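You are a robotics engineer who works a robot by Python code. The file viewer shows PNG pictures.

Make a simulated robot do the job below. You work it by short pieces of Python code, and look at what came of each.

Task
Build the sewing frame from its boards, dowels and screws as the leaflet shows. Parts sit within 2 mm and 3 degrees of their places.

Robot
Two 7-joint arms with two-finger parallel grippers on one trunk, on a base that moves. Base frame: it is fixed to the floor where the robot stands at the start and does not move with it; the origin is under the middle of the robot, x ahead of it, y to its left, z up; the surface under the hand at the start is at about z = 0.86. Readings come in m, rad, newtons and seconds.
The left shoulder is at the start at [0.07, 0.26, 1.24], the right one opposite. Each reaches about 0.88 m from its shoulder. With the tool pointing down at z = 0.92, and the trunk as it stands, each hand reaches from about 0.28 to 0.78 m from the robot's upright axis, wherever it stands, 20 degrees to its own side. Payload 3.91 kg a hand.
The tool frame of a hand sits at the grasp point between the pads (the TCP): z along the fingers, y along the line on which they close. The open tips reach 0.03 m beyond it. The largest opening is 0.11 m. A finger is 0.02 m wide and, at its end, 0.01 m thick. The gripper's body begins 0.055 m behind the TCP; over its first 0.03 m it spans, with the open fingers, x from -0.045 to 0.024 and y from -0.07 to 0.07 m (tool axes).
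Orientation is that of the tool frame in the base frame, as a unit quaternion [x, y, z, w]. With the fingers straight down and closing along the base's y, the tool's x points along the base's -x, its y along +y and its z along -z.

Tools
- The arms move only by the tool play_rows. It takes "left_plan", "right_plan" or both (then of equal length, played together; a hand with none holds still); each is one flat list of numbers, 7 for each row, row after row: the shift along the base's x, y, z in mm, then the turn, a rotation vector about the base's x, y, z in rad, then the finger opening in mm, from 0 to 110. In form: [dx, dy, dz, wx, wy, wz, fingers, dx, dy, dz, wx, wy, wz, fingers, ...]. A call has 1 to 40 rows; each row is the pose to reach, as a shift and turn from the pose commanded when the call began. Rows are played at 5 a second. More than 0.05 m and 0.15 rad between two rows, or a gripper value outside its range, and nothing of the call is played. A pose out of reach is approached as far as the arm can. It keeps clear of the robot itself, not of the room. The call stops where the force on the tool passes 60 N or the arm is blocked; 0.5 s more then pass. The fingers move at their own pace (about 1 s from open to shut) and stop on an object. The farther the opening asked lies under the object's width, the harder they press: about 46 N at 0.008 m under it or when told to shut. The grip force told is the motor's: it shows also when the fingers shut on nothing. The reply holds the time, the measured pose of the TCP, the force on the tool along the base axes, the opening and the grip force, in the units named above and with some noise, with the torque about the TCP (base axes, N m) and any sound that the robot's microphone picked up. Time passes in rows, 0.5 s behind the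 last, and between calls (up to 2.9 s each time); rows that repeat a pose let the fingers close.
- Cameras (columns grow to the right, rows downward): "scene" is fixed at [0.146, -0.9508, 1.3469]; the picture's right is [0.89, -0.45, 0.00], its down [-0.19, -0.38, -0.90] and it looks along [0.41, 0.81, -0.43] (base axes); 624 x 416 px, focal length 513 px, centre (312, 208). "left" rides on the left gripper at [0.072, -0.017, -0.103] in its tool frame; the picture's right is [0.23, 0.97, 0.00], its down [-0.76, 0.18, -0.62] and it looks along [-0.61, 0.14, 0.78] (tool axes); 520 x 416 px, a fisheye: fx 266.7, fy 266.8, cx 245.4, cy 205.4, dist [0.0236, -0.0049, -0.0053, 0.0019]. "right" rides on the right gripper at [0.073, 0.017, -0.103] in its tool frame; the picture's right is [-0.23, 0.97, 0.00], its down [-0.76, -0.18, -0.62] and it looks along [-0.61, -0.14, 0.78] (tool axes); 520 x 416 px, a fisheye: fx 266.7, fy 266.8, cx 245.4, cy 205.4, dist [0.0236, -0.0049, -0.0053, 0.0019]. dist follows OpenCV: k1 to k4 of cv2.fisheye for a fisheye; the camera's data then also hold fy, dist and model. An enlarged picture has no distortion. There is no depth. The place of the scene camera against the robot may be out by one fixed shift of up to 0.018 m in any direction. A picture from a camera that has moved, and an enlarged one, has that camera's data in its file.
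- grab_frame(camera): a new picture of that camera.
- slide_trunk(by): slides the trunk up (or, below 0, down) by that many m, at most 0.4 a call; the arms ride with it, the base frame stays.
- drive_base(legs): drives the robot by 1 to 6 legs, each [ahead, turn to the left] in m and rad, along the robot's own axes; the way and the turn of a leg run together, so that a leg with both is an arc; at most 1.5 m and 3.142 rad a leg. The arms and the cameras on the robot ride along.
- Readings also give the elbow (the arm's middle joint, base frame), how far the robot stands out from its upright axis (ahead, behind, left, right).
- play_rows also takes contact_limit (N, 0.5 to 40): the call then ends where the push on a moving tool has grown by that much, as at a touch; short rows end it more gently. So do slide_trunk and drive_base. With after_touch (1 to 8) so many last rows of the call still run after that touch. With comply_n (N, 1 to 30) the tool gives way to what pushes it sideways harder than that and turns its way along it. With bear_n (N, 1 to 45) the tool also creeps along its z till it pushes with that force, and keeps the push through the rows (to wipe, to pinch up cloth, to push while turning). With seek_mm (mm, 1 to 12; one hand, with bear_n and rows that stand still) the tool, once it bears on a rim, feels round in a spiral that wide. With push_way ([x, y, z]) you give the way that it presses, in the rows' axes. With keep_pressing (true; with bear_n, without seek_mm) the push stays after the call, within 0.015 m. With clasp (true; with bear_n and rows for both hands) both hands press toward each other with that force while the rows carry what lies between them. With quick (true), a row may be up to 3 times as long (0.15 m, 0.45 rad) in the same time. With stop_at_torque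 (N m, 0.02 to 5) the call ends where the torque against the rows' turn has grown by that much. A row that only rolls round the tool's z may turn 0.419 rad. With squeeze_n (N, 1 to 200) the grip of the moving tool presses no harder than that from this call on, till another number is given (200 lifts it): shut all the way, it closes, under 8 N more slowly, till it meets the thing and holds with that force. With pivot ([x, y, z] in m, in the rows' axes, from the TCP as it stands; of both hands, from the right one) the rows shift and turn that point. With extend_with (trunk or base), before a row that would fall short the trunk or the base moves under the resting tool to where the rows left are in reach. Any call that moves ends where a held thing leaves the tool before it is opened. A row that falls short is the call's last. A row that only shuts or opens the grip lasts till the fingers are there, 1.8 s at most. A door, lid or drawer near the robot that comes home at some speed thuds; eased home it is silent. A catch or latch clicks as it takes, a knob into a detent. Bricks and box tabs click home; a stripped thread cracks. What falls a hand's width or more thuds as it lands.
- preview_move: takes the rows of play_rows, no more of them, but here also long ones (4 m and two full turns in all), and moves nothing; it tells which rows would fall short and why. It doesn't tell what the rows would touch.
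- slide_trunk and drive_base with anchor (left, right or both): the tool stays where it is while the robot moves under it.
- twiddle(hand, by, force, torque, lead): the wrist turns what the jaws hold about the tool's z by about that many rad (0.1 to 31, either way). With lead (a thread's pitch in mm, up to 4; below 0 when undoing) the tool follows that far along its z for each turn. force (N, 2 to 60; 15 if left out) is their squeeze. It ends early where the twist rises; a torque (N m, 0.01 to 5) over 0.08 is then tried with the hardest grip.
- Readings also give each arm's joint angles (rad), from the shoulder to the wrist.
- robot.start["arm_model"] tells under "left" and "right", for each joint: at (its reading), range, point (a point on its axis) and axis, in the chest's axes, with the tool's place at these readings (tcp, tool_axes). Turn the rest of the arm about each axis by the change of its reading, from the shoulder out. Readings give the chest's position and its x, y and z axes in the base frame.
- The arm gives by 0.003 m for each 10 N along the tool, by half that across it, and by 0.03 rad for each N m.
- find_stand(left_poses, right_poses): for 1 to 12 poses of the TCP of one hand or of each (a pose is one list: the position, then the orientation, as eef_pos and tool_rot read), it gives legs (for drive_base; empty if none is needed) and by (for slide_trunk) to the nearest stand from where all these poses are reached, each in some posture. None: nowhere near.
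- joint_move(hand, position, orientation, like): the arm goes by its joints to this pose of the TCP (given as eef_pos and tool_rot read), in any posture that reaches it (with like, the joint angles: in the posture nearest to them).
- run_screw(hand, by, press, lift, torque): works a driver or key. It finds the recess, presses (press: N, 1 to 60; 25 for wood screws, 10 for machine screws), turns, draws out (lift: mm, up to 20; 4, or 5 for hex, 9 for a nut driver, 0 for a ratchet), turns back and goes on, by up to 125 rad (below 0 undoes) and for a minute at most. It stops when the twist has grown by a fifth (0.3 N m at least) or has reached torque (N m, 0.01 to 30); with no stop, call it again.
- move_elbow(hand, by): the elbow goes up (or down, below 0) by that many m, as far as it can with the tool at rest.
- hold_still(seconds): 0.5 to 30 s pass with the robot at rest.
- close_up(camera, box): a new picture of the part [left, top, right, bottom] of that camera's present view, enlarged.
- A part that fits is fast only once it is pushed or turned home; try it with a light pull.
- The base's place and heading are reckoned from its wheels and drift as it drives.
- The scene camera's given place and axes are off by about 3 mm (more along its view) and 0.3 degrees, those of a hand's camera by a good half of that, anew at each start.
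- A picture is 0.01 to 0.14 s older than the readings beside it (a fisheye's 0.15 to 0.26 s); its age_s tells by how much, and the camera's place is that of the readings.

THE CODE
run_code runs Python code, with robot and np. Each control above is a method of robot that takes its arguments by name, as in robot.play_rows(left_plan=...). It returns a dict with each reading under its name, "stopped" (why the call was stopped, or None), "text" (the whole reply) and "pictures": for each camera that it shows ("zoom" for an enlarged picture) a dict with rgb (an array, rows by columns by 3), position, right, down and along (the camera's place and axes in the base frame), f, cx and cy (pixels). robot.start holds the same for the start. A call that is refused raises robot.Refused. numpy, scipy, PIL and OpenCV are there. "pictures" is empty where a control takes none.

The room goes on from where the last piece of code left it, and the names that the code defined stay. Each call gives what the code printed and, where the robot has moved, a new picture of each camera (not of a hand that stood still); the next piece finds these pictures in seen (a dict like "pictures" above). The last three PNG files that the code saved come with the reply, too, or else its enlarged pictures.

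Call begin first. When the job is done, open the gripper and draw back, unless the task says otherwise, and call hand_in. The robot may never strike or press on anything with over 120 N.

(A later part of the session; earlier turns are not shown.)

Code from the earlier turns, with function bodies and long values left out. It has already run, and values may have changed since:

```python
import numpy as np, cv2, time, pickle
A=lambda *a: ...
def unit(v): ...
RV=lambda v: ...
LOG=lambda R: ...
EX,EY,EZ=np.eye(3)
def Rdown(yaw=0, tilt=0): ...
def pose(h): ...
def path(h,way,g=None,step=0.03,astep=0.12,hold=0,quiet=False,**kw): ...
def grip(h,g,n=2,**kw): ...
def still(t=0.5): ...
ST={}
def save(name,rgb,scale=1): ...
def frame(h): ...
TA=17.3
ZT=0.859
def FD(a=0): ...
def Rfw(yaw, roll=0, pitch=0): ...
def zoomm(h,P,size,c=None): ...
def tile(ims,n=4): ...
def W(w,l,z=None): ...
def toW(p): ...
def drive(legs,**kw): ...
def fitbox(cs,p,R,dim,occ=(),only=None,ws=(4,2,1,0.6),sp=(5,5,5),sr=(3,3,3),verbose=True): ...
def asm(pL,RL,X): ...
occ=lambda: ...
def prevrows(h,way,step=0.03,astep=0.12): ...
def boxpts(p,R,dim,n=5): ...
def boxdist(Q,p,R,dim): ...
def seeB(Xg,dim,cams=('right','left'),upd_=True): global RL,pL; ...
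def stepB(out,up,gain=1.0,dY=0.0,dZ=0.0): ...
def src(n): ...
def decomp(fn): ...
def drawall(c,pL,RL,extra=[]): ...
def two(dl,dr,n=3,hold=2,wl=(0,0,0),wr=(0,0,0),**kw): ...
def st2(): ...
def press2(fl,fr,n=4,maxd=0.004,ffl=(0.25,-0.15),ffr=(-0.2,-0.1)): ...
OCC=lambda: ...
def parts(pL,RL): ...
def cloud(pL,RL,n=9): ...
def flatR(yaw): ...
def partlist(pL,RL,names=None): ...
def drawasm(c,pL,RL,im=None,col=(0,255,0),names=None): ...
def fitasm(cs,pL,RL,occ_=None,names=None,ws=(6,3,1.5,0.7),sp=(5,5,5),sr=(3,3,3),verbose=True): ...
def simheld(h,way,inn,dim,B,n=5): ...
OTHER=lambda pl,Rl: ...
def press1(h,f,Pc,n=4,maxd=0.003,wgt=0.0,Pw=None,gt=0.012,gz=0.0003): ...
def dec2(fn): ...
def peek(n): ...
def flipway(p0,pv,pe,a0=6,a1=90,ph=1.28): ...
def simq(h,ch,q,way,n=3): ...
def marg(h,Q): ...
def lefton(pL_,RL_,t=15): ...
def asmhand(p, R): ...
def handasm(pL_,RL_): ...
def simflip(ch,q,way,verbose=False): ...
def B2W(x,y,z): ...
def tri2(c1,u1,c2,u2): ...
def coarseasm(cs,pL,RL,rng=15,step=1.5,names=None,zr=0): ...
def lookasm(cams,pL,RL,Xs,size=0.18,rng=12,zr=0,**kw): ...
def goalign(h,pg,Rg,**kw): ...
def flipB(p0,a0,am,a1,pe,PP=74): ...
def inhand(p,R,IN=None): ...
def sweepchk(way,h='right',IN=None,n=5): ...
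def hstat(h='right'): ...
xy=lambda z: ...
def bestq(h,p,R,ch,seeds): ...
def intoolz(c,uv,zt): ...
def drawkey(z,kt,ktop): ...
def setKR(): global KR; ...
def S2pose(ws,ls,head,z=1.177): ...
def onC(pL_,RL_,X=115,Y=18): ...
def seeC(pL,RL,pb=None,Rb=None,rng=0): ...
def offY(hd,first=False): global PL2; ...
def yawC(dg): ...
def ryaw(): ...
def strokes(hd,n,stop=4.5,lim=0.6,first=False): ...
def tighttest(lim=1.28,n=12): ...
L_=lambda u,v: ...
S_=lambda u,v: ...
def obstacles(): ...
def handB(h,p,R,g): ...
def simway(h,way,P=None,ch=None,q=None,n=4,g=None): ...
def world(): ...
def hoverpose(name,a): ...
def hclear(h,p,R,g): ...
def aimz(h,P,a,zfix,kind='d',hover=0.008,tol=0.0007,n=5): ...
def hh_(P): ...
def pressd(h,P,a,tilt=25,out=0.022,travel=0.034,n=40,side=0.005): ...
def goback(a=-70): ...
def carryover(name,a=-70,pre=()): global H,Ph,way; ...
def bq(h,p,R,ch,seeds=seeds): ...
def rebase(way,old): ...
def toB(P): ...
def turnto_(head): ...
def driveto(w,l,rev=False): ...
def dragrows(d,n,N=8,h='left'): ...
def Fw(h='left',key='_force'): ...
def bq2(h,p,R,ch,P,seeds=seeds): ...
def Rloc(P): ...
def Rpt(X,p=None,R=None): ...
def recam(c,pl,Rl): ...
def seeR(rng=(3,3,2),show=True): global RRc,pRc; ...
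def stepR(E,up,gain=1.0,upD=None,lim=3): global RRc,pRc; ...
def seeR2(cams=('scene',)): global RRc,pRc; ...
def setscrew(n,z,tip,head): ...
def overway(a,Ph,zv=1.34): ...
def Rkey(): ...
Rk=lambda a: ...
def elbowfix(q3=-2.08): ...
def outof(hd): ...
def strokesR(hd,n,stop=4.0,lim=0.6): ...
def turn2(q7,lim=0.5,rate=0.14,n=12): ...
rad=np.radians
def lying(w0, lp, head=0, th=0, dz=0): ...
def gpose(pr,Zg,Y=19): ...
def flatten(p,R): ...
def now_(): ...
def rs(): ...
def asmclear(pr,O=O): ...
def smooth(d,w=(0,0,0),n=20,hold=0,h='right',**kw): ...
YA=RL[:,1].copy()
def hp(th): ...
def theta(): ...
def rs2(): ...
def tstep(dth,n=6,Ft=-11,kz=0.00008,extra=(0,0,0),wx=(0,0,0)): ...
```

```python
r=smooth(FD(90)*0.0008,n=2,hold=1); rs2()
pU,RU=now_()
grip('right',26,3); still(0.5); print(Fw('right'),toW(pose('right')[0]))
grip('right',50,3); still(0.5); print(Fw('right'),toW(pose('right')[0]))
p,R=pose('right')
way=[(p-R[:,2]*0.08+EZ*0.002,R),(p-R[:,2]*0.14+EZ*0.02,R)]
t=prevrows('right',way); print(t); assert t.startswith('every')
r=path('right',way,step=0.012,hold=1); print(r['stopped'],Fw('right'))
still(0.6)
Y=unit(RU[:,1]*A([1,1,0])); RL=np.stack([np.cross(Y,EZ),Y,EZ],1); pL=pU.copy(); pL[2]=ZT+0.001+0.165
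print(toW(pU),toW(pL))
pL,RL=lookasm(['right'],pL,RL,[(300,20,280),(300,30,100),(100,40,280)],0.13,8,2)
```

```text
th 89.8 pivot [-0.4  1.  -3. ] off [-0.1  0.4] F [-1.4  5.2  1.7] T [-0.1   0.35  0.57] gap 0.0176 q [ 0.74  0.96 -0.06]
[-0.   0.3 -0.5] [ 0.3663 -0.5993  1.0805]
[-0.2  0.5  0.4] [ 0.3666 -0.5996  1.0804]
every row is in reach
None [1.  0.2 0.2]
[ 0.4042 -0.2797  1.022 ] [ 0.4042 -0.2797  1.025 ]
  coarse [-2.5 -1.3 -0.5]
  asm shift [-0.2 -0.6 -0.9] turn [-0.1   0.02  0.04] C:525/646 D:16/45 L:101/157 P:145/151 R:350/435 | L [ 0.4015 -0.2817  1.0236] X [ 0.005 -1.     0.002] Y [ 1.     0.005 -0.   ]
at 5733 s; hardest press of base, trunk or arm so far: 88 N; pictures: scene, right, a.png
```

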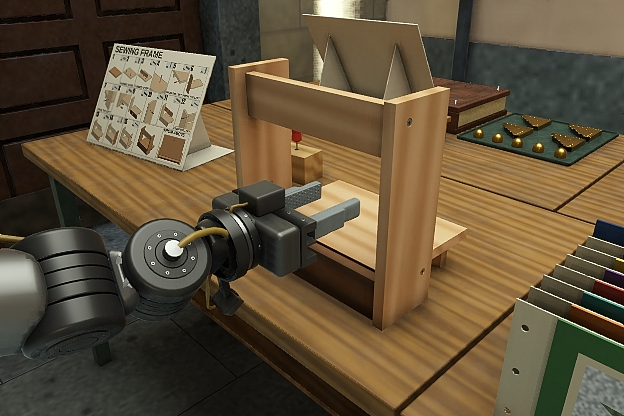

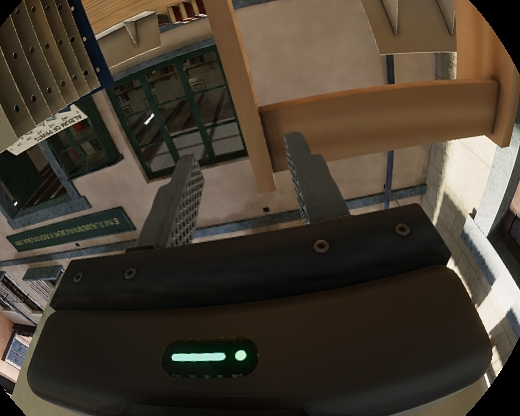

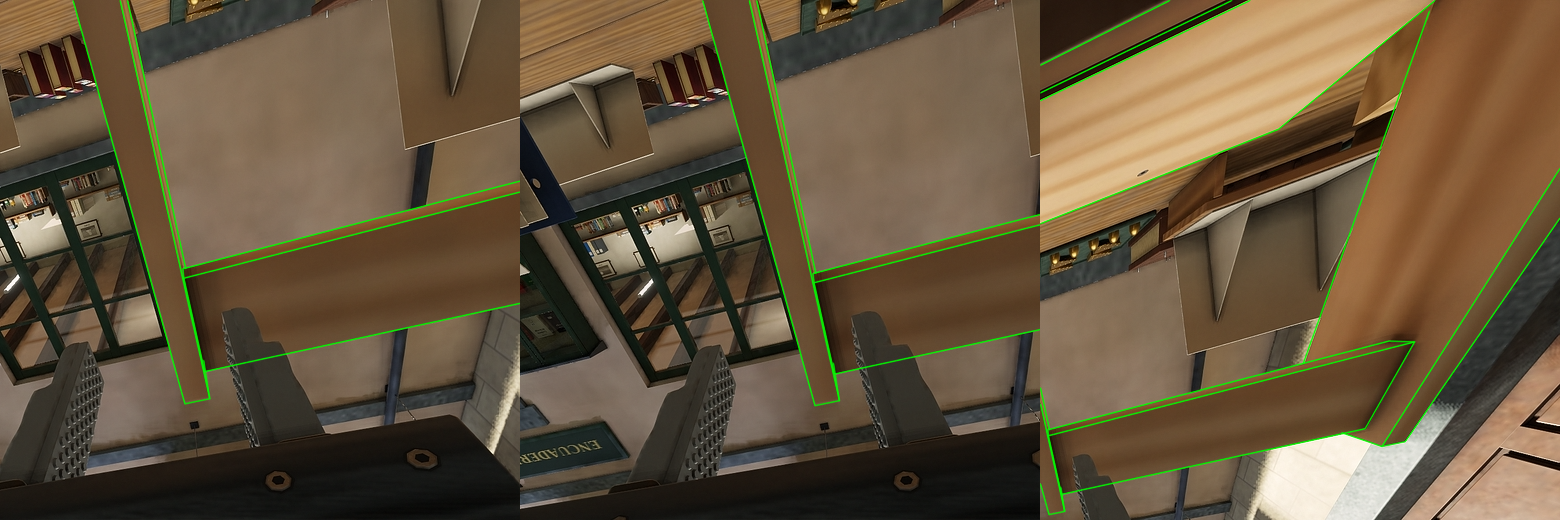

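```python
Rv=Rfw(-5,-90,25)
p,R=pose('right')
way=[(W(0.18,-0.52,1.16),RV(LOG(Rv@R.T)*0.5)@R),(W(0.20,-0.50,1.12),Rv)]
t=prevrows('right',way); print(t); simway('right',way,world()); assert t.startswith('every')
path('right',way,hold=1); still(0.7)
c=frame('right')
zs=[zoomm('right',asm(pL,RL,X),0.045,c) for X in[(318,15,45),(318,25,280),(318,70,70),(18,15,45),(18,25,280),(18,70,70)]]
save('a.png',tile([np.ascontiguousarray(np.rot90(z['rgb'],-1)) for z in zs],3),1.0)
```

```text
every row is in reach
   [ 0.18 -0.52  1.16] q [-0.55  1.16  0.16  2.02  0.12 -0.3   0.37] err 0.000 arm 0.218 hand 0.102
   [ 0.2  -0.5   1.12] q [-0.22  1.2  -0.18  2.04  0.02 -0.63 -0.32] err 0.000 arm 0.237 hand 0.121
at 5737 s; hardest press of base, trunk or arm so far: 88 N; pictures: scene, right, a.png
```

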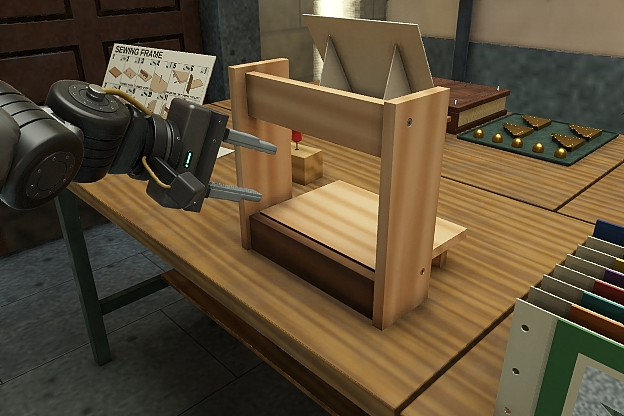

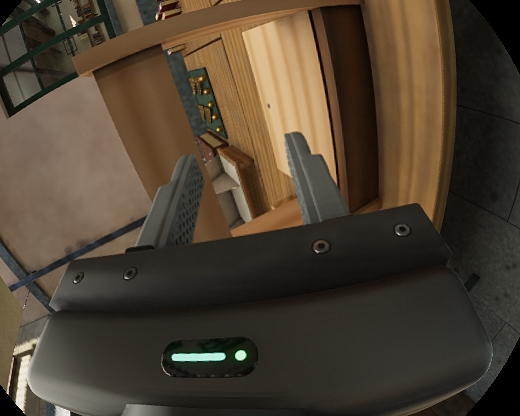

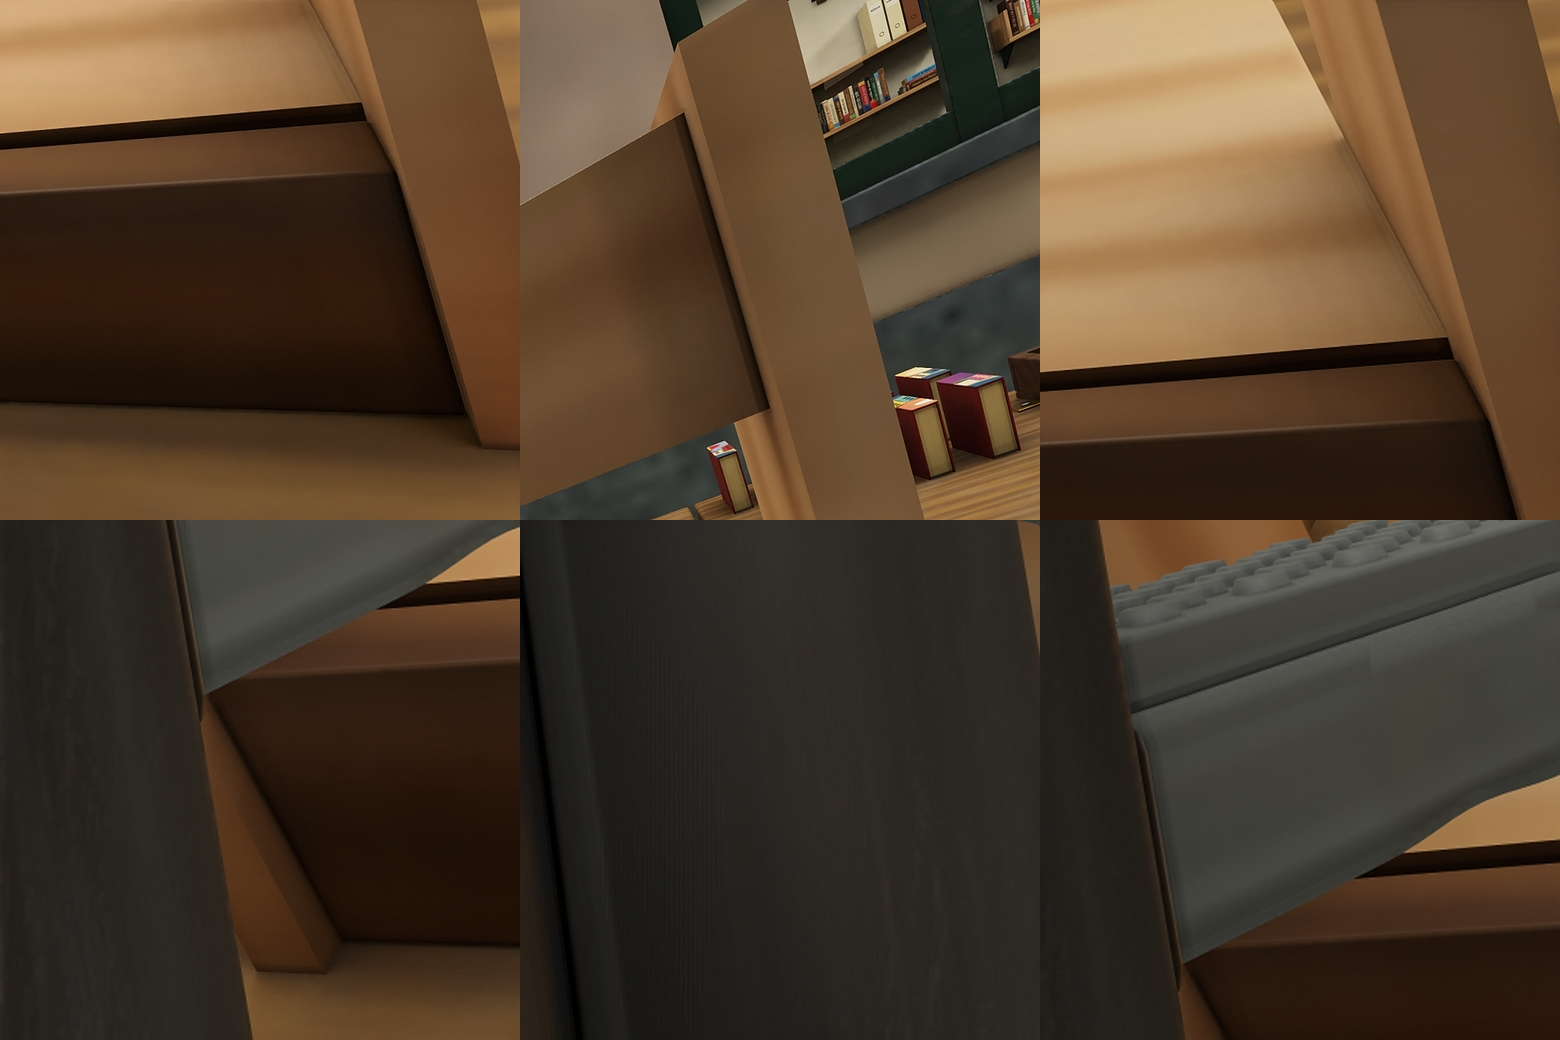

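```python
Rv=Rfw(-25,-90,25)
way=[(W(0.21,-0.33,1.13),Rv)]
t=prevrows('right',way); print(t); simway('right',way,world()); assert t.startswith('every')
path('right',way,hold=1); still(0.7)
c=frame('right')
zs=[zoomm('right',asm(pL,RL,X),0.045,c) for X in[(18,15,45),(18,25,280),(18,70,70)]]
sc=frame('scene')
z2=[zoomm('scene',asm(pL,RL,X),0.03,sc) for X in[(336,29,302),(336,85,61),(168,212,70)]]
save('a.png',tile([np.ascontiguousarray(np.rot90(z['rgb'],-1)) for z in zs],3),1.0)
save('b.png',tile([z['rgb'] for z in z2],3),0.85)
```

```text
every row is in reach
   [ 0.21 -0.33  1.13] q [ 0.21  0.08 -0.37  2.19  1.44 -0.93 -2.41] err 0.000 arm 0.196 hand 0.102
at 5740 s; hardest press of base, trunk or arm so far: 88 N; pictures: scene, right, a.png, b.png
```

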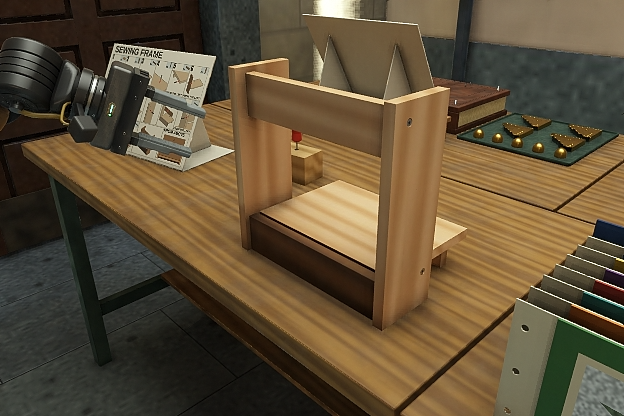

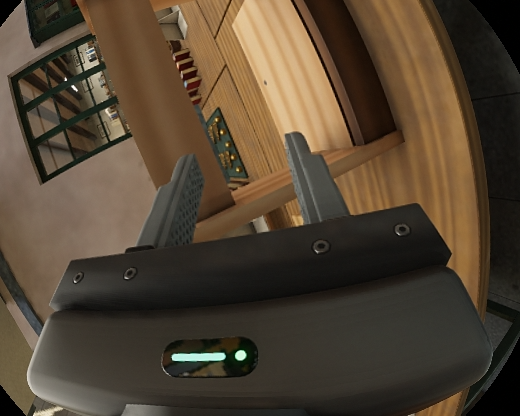

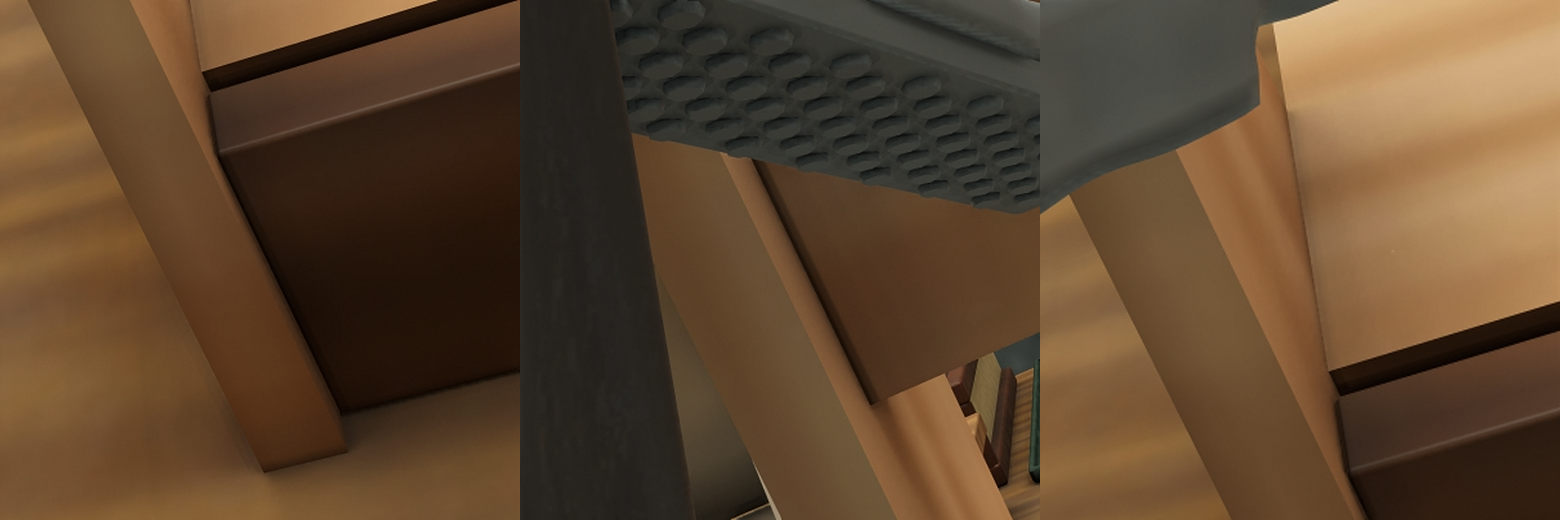

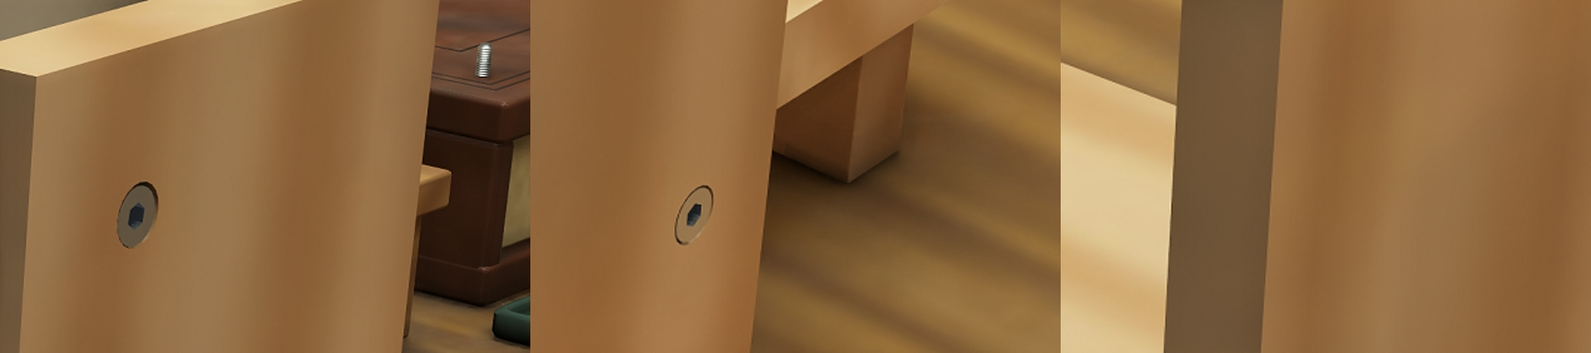

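```python
Rv=Rfw(-10,-180,35)
p,R=pose('right')
way=[(W(0.2,-0.22,1.17),RV(LOG(Rv@R.T)*0.5)@R),(W(0.22,-0.10,1.17),Rv)]
t=prevrows('right',way); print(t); simway('right',way,world())
if t.startswith('every'):
    path('right',way,hold=1); still(0.7)
    c=frame('right')
    zs=[zoomm('right',asm(pL,RL,X),0.025,c) for X in[(0,29,302),(0,85,61),(168,212,70)]]
    save('a.png',tile([np.ascontiguousarray(np.rot90(z['rgb'],2)) for z in zs],3),1.0)
peek('fitbox')
```

```text
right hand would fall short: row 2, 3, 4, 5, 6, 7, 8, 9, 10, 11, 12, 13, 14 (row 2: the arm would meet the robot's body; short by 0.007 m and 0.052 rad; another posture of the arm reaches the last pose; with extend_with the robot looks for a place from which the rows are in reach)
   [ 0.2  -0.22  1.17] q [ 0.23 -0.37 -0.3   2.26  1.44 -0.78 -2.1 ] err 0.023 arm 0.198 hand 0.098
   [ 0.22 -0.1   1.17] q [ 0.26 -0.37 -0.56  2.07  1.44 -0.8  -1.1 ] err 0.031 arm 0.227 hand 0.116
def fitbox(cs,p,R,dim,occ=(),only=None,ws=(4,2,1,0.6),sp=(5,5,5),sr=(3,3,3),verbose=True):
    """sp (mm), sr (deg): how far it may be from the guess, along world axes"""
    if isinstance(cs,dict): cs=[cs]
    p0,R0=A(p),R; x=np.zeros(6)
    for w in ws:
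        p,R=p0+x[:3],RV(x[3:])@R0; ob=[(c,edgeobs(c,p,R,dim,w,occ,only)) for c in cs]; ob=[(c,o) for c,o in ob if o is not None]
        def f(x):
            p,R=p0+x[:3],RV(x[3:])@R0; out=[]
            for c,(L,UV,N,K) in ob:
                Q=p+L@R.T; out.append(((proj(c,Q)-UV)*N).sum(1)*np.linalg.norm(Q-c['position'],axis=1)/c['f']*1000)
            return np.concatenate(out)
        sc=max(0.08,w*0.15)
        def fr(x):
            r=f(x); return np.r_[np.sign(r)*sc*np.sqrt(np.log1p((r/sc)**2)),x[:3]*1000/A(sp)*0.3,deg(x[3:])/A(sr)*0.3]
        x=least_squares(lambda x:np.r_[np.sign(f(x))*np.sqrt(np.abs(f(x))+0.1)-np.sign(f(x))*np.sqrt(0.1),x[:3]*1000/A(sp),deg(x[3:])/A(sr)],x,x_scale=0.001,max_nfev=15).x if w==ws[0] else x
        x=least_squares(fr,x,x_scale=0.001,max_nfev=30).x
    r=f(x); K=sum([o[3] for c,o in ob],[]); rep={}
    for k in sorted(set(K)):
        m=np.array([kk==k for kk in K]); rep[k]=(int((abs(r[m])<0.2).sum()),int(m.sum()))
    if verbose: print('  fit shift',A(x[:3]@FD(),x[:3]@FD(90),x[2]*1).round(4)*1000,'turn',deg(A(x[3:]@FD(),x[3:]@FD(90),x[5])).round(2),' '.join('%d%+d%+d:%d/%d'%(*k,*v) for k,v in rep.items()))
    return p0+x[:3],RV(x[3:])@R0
at 5740 s; hardest press of base, trunk or arm so far: 88 N; pictures: scene
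```

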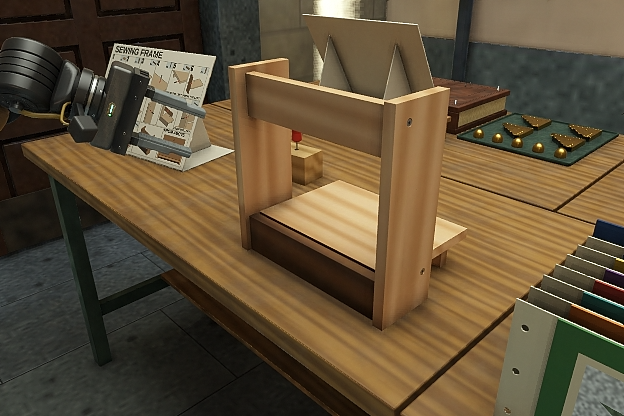

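```python
way=[(W(0.18,-0.50,1.16),Rfw(-5,-90,20))]
t=prevrows('right',way); print(t); simway('right',way,world()); assert t.startswith('every')
path('right',way,g=100,hold=1)
p,R=pose('left'); Rv=Rdown(TA-60,20)
way=[(W(0.10,0.22,1.25),RV(LOG(Rv@R.T)*0.5)@R),(W(0.20,-0.03,1.24),Rv)]
t=prevrows('left',way); print(t); simway('left',way,world())
```

```text
every row is in reach
   [ 0.18 -0.5   1.16] q [-0.37  1.4  -0.25  2.15  0.36 -0.65 -0.32] err 0.000 arm 0.212 hand 0.119
every row is in reach
   [0.1  0.22 1.25] q [ 2.17  0.67 -2.05  2.27 -1.04  0.22  2.05] err 0.000 arm 0.500 hand 0.409
   [ 0.2  -0.03  1.24] q [ 1.98  0.08 -1.93  1.7  -0.9   0.17  2.2 ] err 0.000 arm 0.324 hand 0.267
at 5742 s; hardest press of base, trunk or arm so far: 88 N; pictures: scene, right
```

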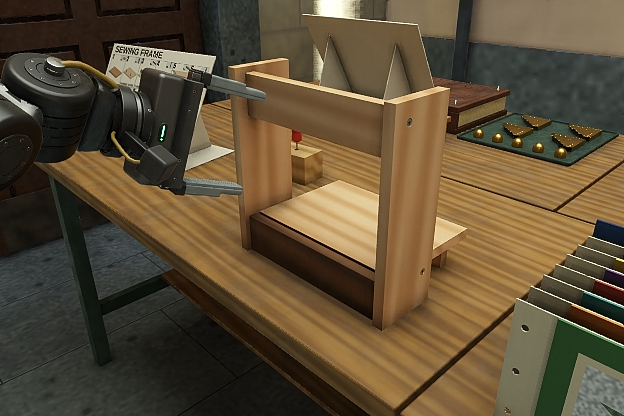

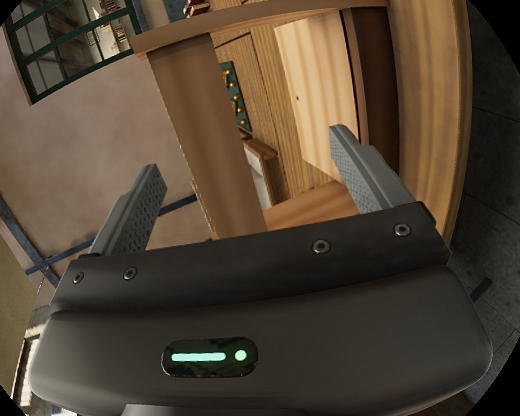

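```python
Rv=Rdown(TA-55,40)
way=[(W(0.10,0.22,1.27),RV(LOG(Rv@R.T)*0.5)@R),(W(0.22,-0.02,1.27),Rv)]
t=prevrows('left',way); print(t); simway('left',way,world()); assert t.startswith('every')
path('left',way,hold=1); still(0.7)
c=frame('left')
zs=[zoomm('left',asm(pL,RL,X),0.03,c) for X in[(0,29,302),(0,85,61),(168,212,70)]]
save('b.png',tile([np.ascontiguousarray(np.rot90(z['rgb'],2)) for z in zs],3),1.0)
zz=[zoomm('left',asm(pL,RL,X),0.11,c) for X in[(60,40,260),(60,60,60),(270,40,260),(270,60,60),(150,210,40)]]
p4=coarseasm(zz,pL,RL,10,zr=3); p4,R4=fitasm(zz,p4,RL)
B=partlist(p4,R4)
for k,(pb,Rb,d) in B.items():
    print(k,end='')
    try: fitbox(zz,pb,Rb,d,list(occ())+[(b[0],b[1],b[2]-0.002) for k2,b in B.items() if k2!=k],ws=(2.5,1.5,0.7),sp=(1.5,1.5,1.5),sr=(1,1,1))
    except Exception as e: print(' err',e)
save('a.png',tile([np.ascontiguousarray(np.rot90(drawasm(z,p4,R4),2)) for z in zz+zz[:1]],3),1.0)
```

```text
every row is in reach
   [0.1  0.22 1.27] q [ 2.2   0.8  -2.03  2.34 -0.96  0.15  2.07] err 0.000 arm 0.515 hand 0.419
   [ 0.22 -0.02  1.27] q [ 1.94  0.28 -1.89  1.89 -0.7  -0.15  2.22] err 0.000 arm 0.362 hand 0.259
  coarse [-4.1  0.3  0. ]
  asm shift [-0.1  0.6  0.2] turn [ 0.07 -0.17  0.11] C:291/304 D:445/519 F:59/79 L:574/696 P:507/521 R:179/322 | L [ 0.3973 -0.2808  1.0238] X [ 0.007 -1.     0.001] Y [1.    0.007 0.003]
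L  fit shift [ 0.9 -1.7 -0.8] turn [ 0.3   0.19 -0.26] 0-1-1:5/8 0-1+1:16/16 0+1+1:1/8 1-1-1:37/37 1+1-1:37/37 1+1+1:13/43 2-1-1:149/193 2-1+1:153/158 2+1-1:198/198
P  fit shift [-0.7  0.8  0.6] turn [ 0.05 -0.04  0.12] 0-1+1:178/181 0+1+1:54/68 1-1-1:43/61 1+1-1:63/63 1+1+1:133/136 2+1-1:2/12
F  fit shift [-0.2 -0.2 -0.2] turn [-0.13 -0.03 -0.21] 0-1-1:11/20 1-1-1:7/16 2-1-1:13/22 2-1+1:10/22
D  fit shift [ 1.7 -2.4 -3.1] turn [-0.56 -0.42 -0.15] 0-1-1:115/116 0-1+1:163/172 0+1+1:171/179 1+1+1:1/16 2+1-1:31/36
C  fit shift [-0.9  0.   0.7] turn [-0.07 -1.26 -0.01] 0-1-1:78/79 0-1+1:93/94 0+1+1:121/125
R  fit shift [ 0.5 -0.6 -0.1] turn [-0.24 -0.21 -0.76] 0-1-1:8/8 0+1+1:16/16 1-1-1:2/3 1+1-1:36/36 1+1+1:18/32 2-1-1:50/59 2-1+1:83/110 2+1-1:23/57
at 5746 s; hardest press of base, trunk or arm so far: 88 N; pictures: scene, left, b.png, a.png
```

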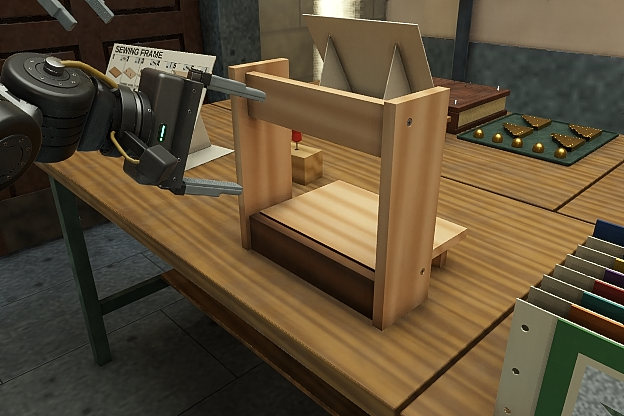

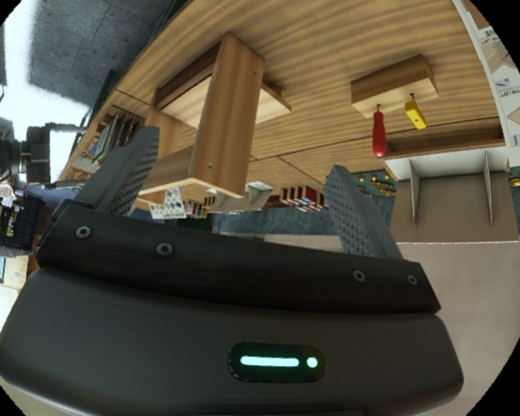

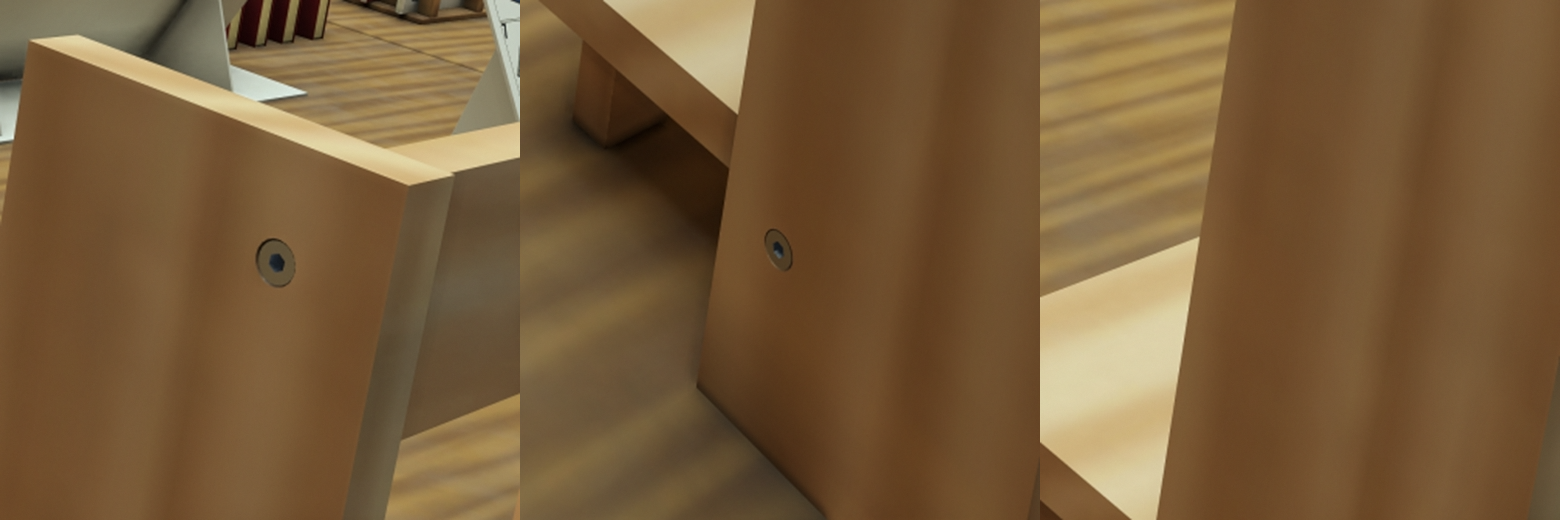

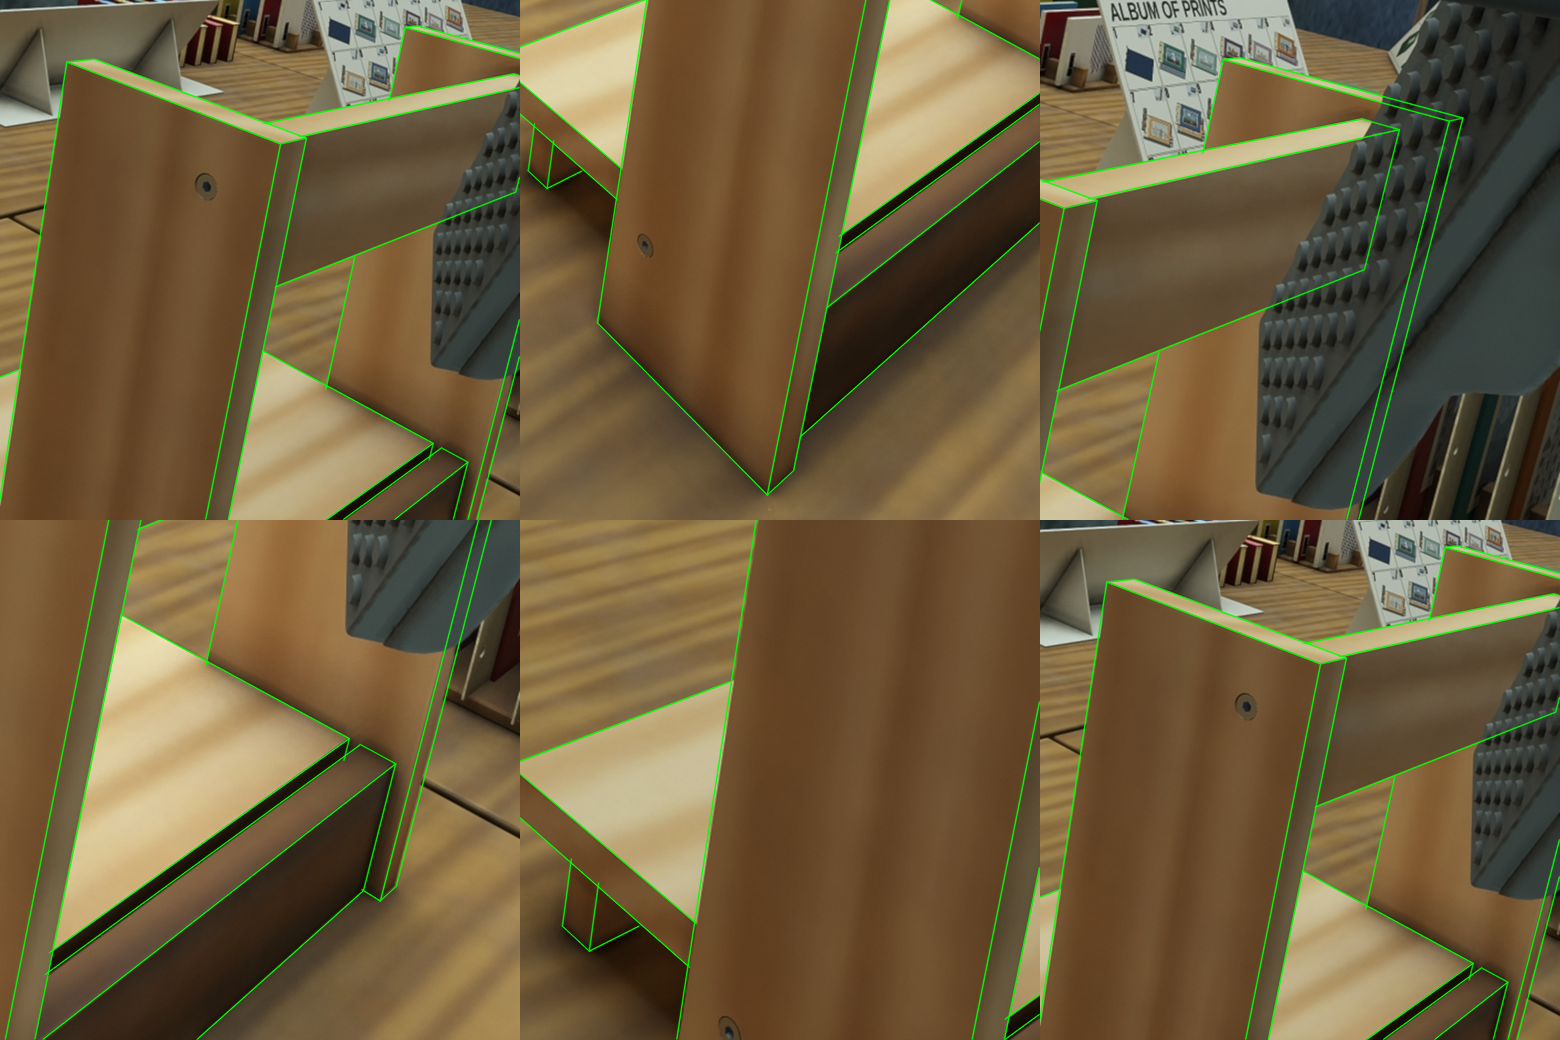

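```python
c=frame('right')
zr_=[zoomm('right',asm(pL,RL,X),0.10,c) for X in[(280,30,60),(168,30,60),(280,30,280),(200,180,70),(80,30,60)]]
p5=coarseasm(zr_,pL,RL,8,zr=3); p5,R5=fitasm(zr_,p5,RL)
# bring the right camera's views into the left fit's frame, then fit each board from both sides
Q=R4@R5.T
def moved(z):
    z=dict(z); z['position']=p4+Q@(z['position']-p5)
    for k in('right','down','along'): z[k]=Q@z[k]
    return z
oc=list(occ()); oc2=oc+[(p4+Q@(b[0]-p5),Q@b[1],b[2]) for b in oc]
both=zz+[moved(z) for z in zr_]
for k,(pb,Rb,d) in B.items():
    print(k,end='')
    try: fitbox(both,pb,Rb,d,oc2+[(b[0],b[1],b[2]-0.002) for k2,b in B.items() if k2!=k],ws=(2.5,1.5,0.7),sp=(1.5,1.5,1.5),sr=(1,1,1))
    except Exception as e: print(' err',e)
zs=zoomm('right',asm(p5,R5,(168,212,70)),0.02,c)
save('a.png',tile([np.ascontiguousarray(np.rot90(x,-1)) for x in [drawasm(z,p5,R5) for z in zr_]+[zs['rgb']]],3),1.0)
```

```text
coarse [-0.6 -0.3  1.5]
  asm shift [-0.8  0.4  0.4] turn [ 0.04 -0.19  0.17] C:98/118 D:461/464 L:17/18 P:533/533 R:289/311 | L [ 0.4001 -0.2816  1.0255] X [ 0.008 -1.     0.001] Y [1.    0.008 0.003]
L  fit shift [ 0.6 -1.2 -0.5] turn [ 0.19  0.12 -0.36] 0-1-1:8/8 0-1+1:16/16 0+1+1:2/8 1-1-1:22/37 1+1-1:37/37 1+1+1:36/43 2-1-1:146/193 2-1+1:153/158 2+1-1:196/198 2+1+1:0/16
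P  fit shift [-0.1  0.  -0. ] turn [-0.04 -0.04  0.02] 0-1+1:321/323 0+1+1:232/276 1-1-1:59/61 1+1-1:135/135 1+1+1:232/235 2+1-1:6/17
F  fit shift [-0.2 -0.2 -0.2] turn [-0.13 -0.03 -0.21] 0-1-1:11/20 1-1-1:7/16 2-1-1:13/22 2-1+1:10/22
D  fit shift [-0.1  0.2  0.2] turn [ 0.15 -0.68  0.19] 0-1-1:259/270 0-1+1:245/314 0+1+1:292/316 1+1+1:8/24 2+1-1:40/59
C  fit shift [-0.  -0.1  0.2] turn [ 0.01 -0.99  0.19] 0-1-1:105/133 0-1+1:135/139 0+1+1:167/170 1+1+1:8/8 2+1-1:23/23
R  fit shift [ 0.4 -0.  -0. ] turn [-0.03 -0.25  0.01] 0-1-1:10/16 0-1+1:0/8 0+1+1:8/8 1-1-1:6/9 1+1-1:54/73 1+1+1:15/24 2-1-1:134/148 2-1+1:75/174 2+1-1:138/145
at 5746 s; hardest press of base, trunk or arm so far: 88 N; pictures: a.png
```

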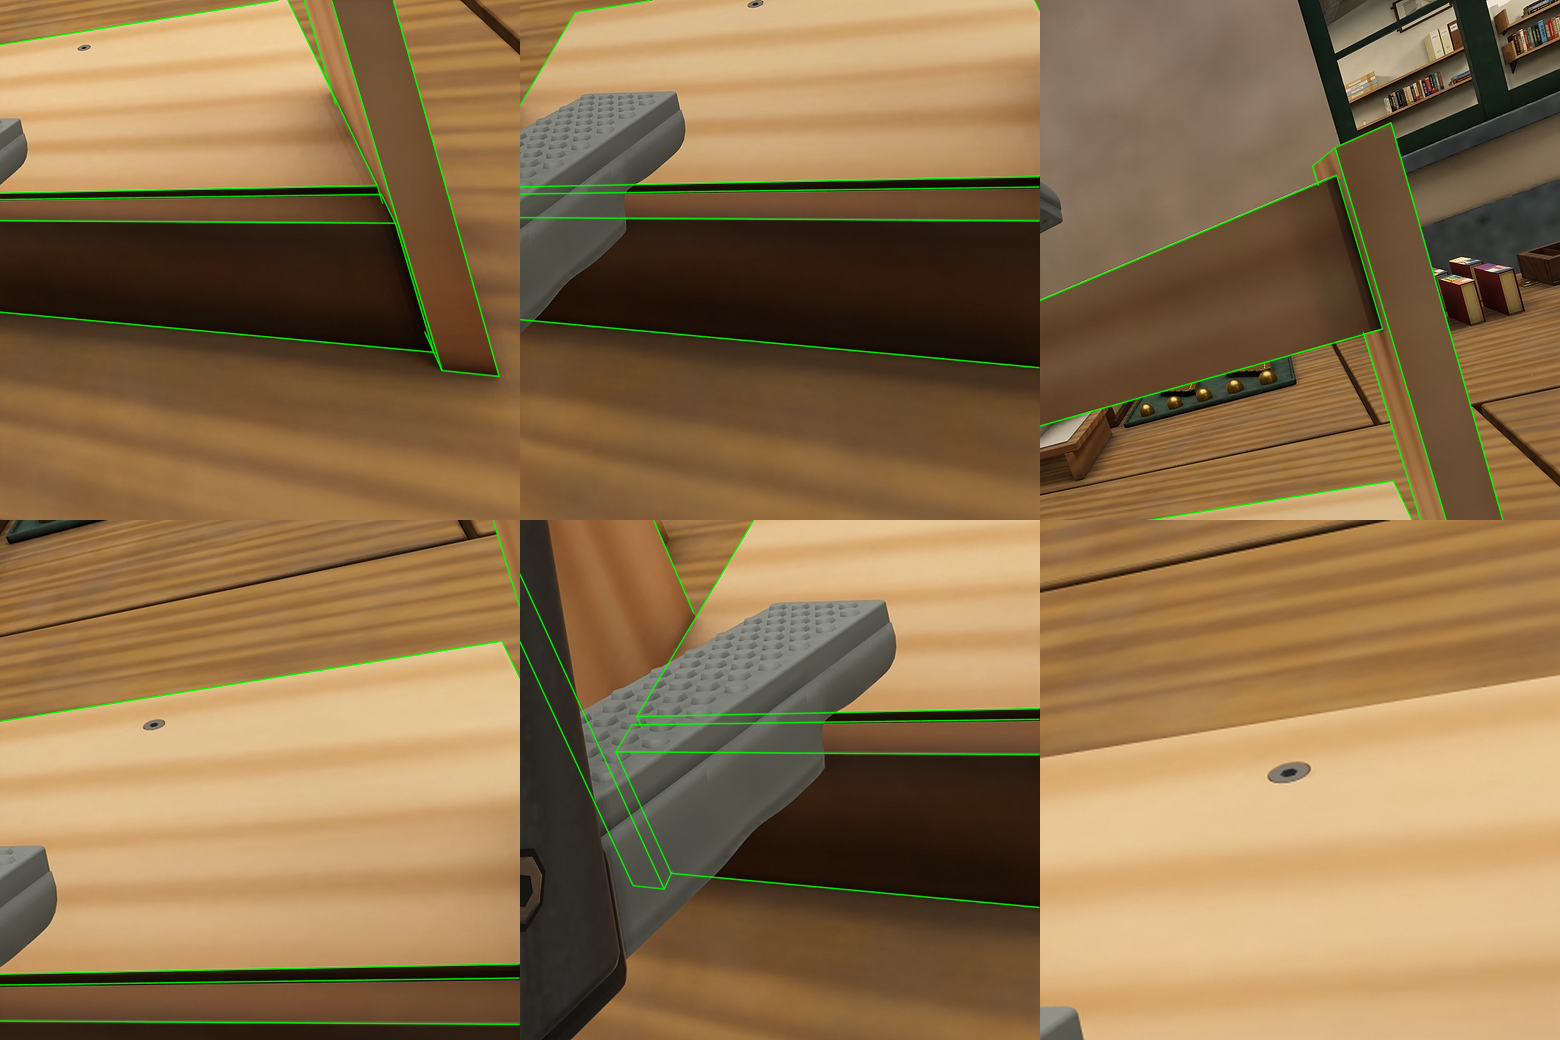

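```python
p,R=pose('left')
way=[(W(0.12,0.2,1.27),R)]
t=prevrows('left',way); print(t); assert t.startswith('every')
path('left',way,g=100,hold=1)
drive([(-0.10,0)]); still(2.0)
st2(); print(ST['left_finger_gap'],ST['right_finger_gap'])
s0=robot.start['pictures']['scene']['rgb']; s1=frame('scene')['rgb']
save('a.png',np.hstack([s0,s1]),1.3)
```

```text
every row is in reach
drive  (array([-0.4241, -0.0083]), 1.48, 1.4157)
   l [0.0215 0.2    1.2702] F [0.2 0.1 0.3] T [-0.02  0.03  0.02]   r [ 0.0846 -0.5025  1.1606] F [0.2 0.1 0.2] T [ 0.01 -0.    0.  ]
0.1002 0.1003
at 5753 s; hardest press of base, trunk or arm so far: 88 N; pictures: scene, right, left, a.png
```

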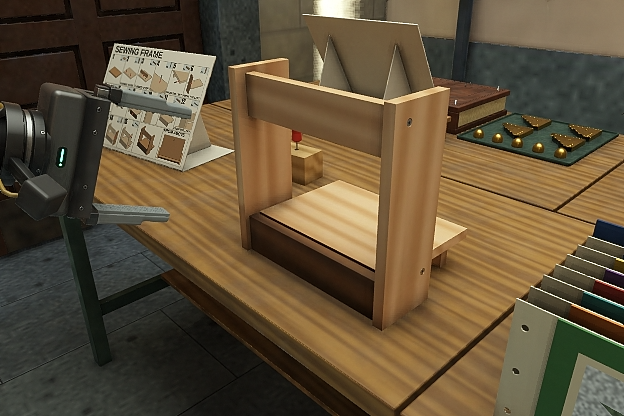

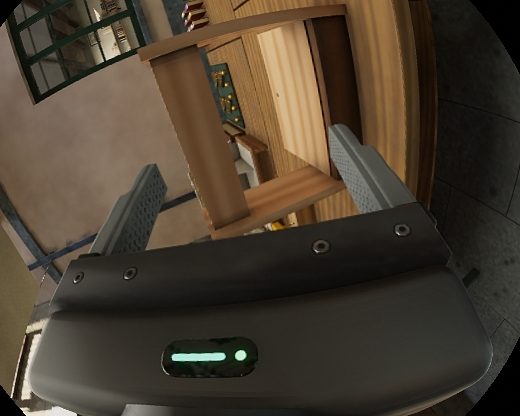

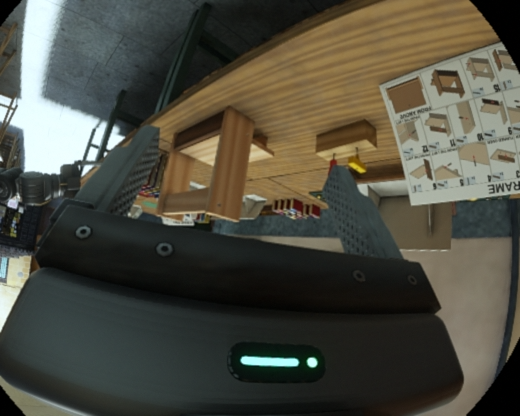

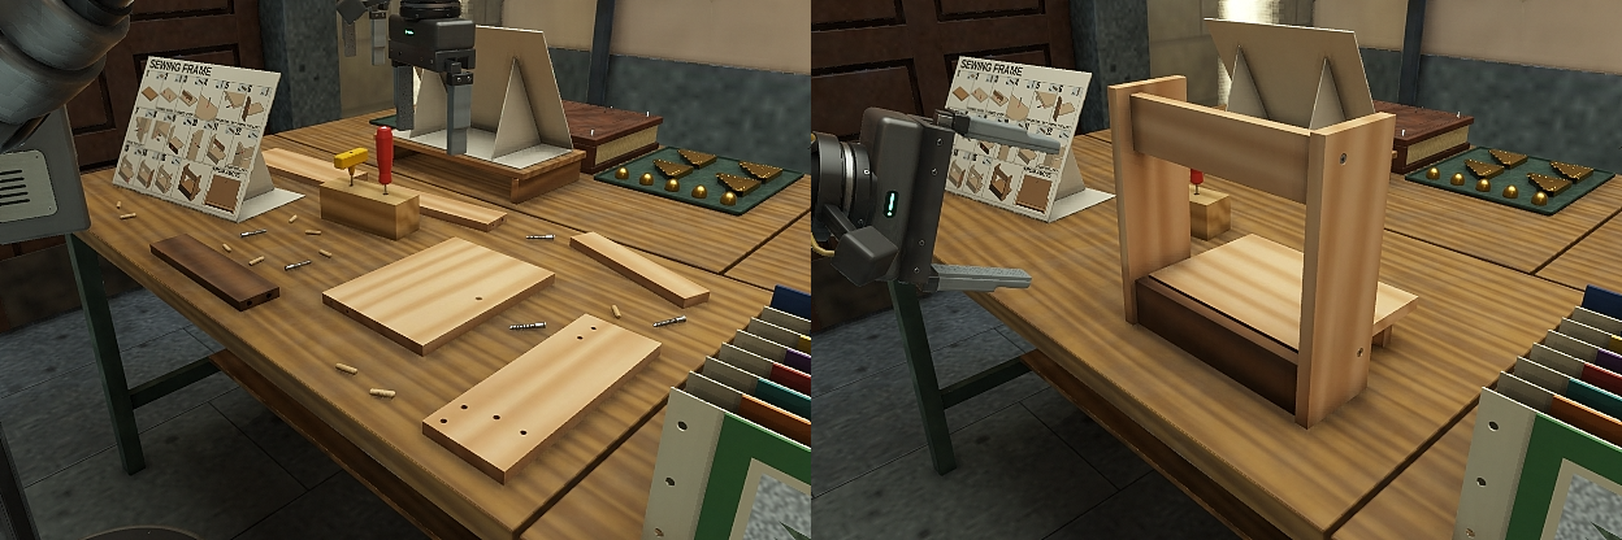

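Request:
hand_in()

```text
Handed in.
```

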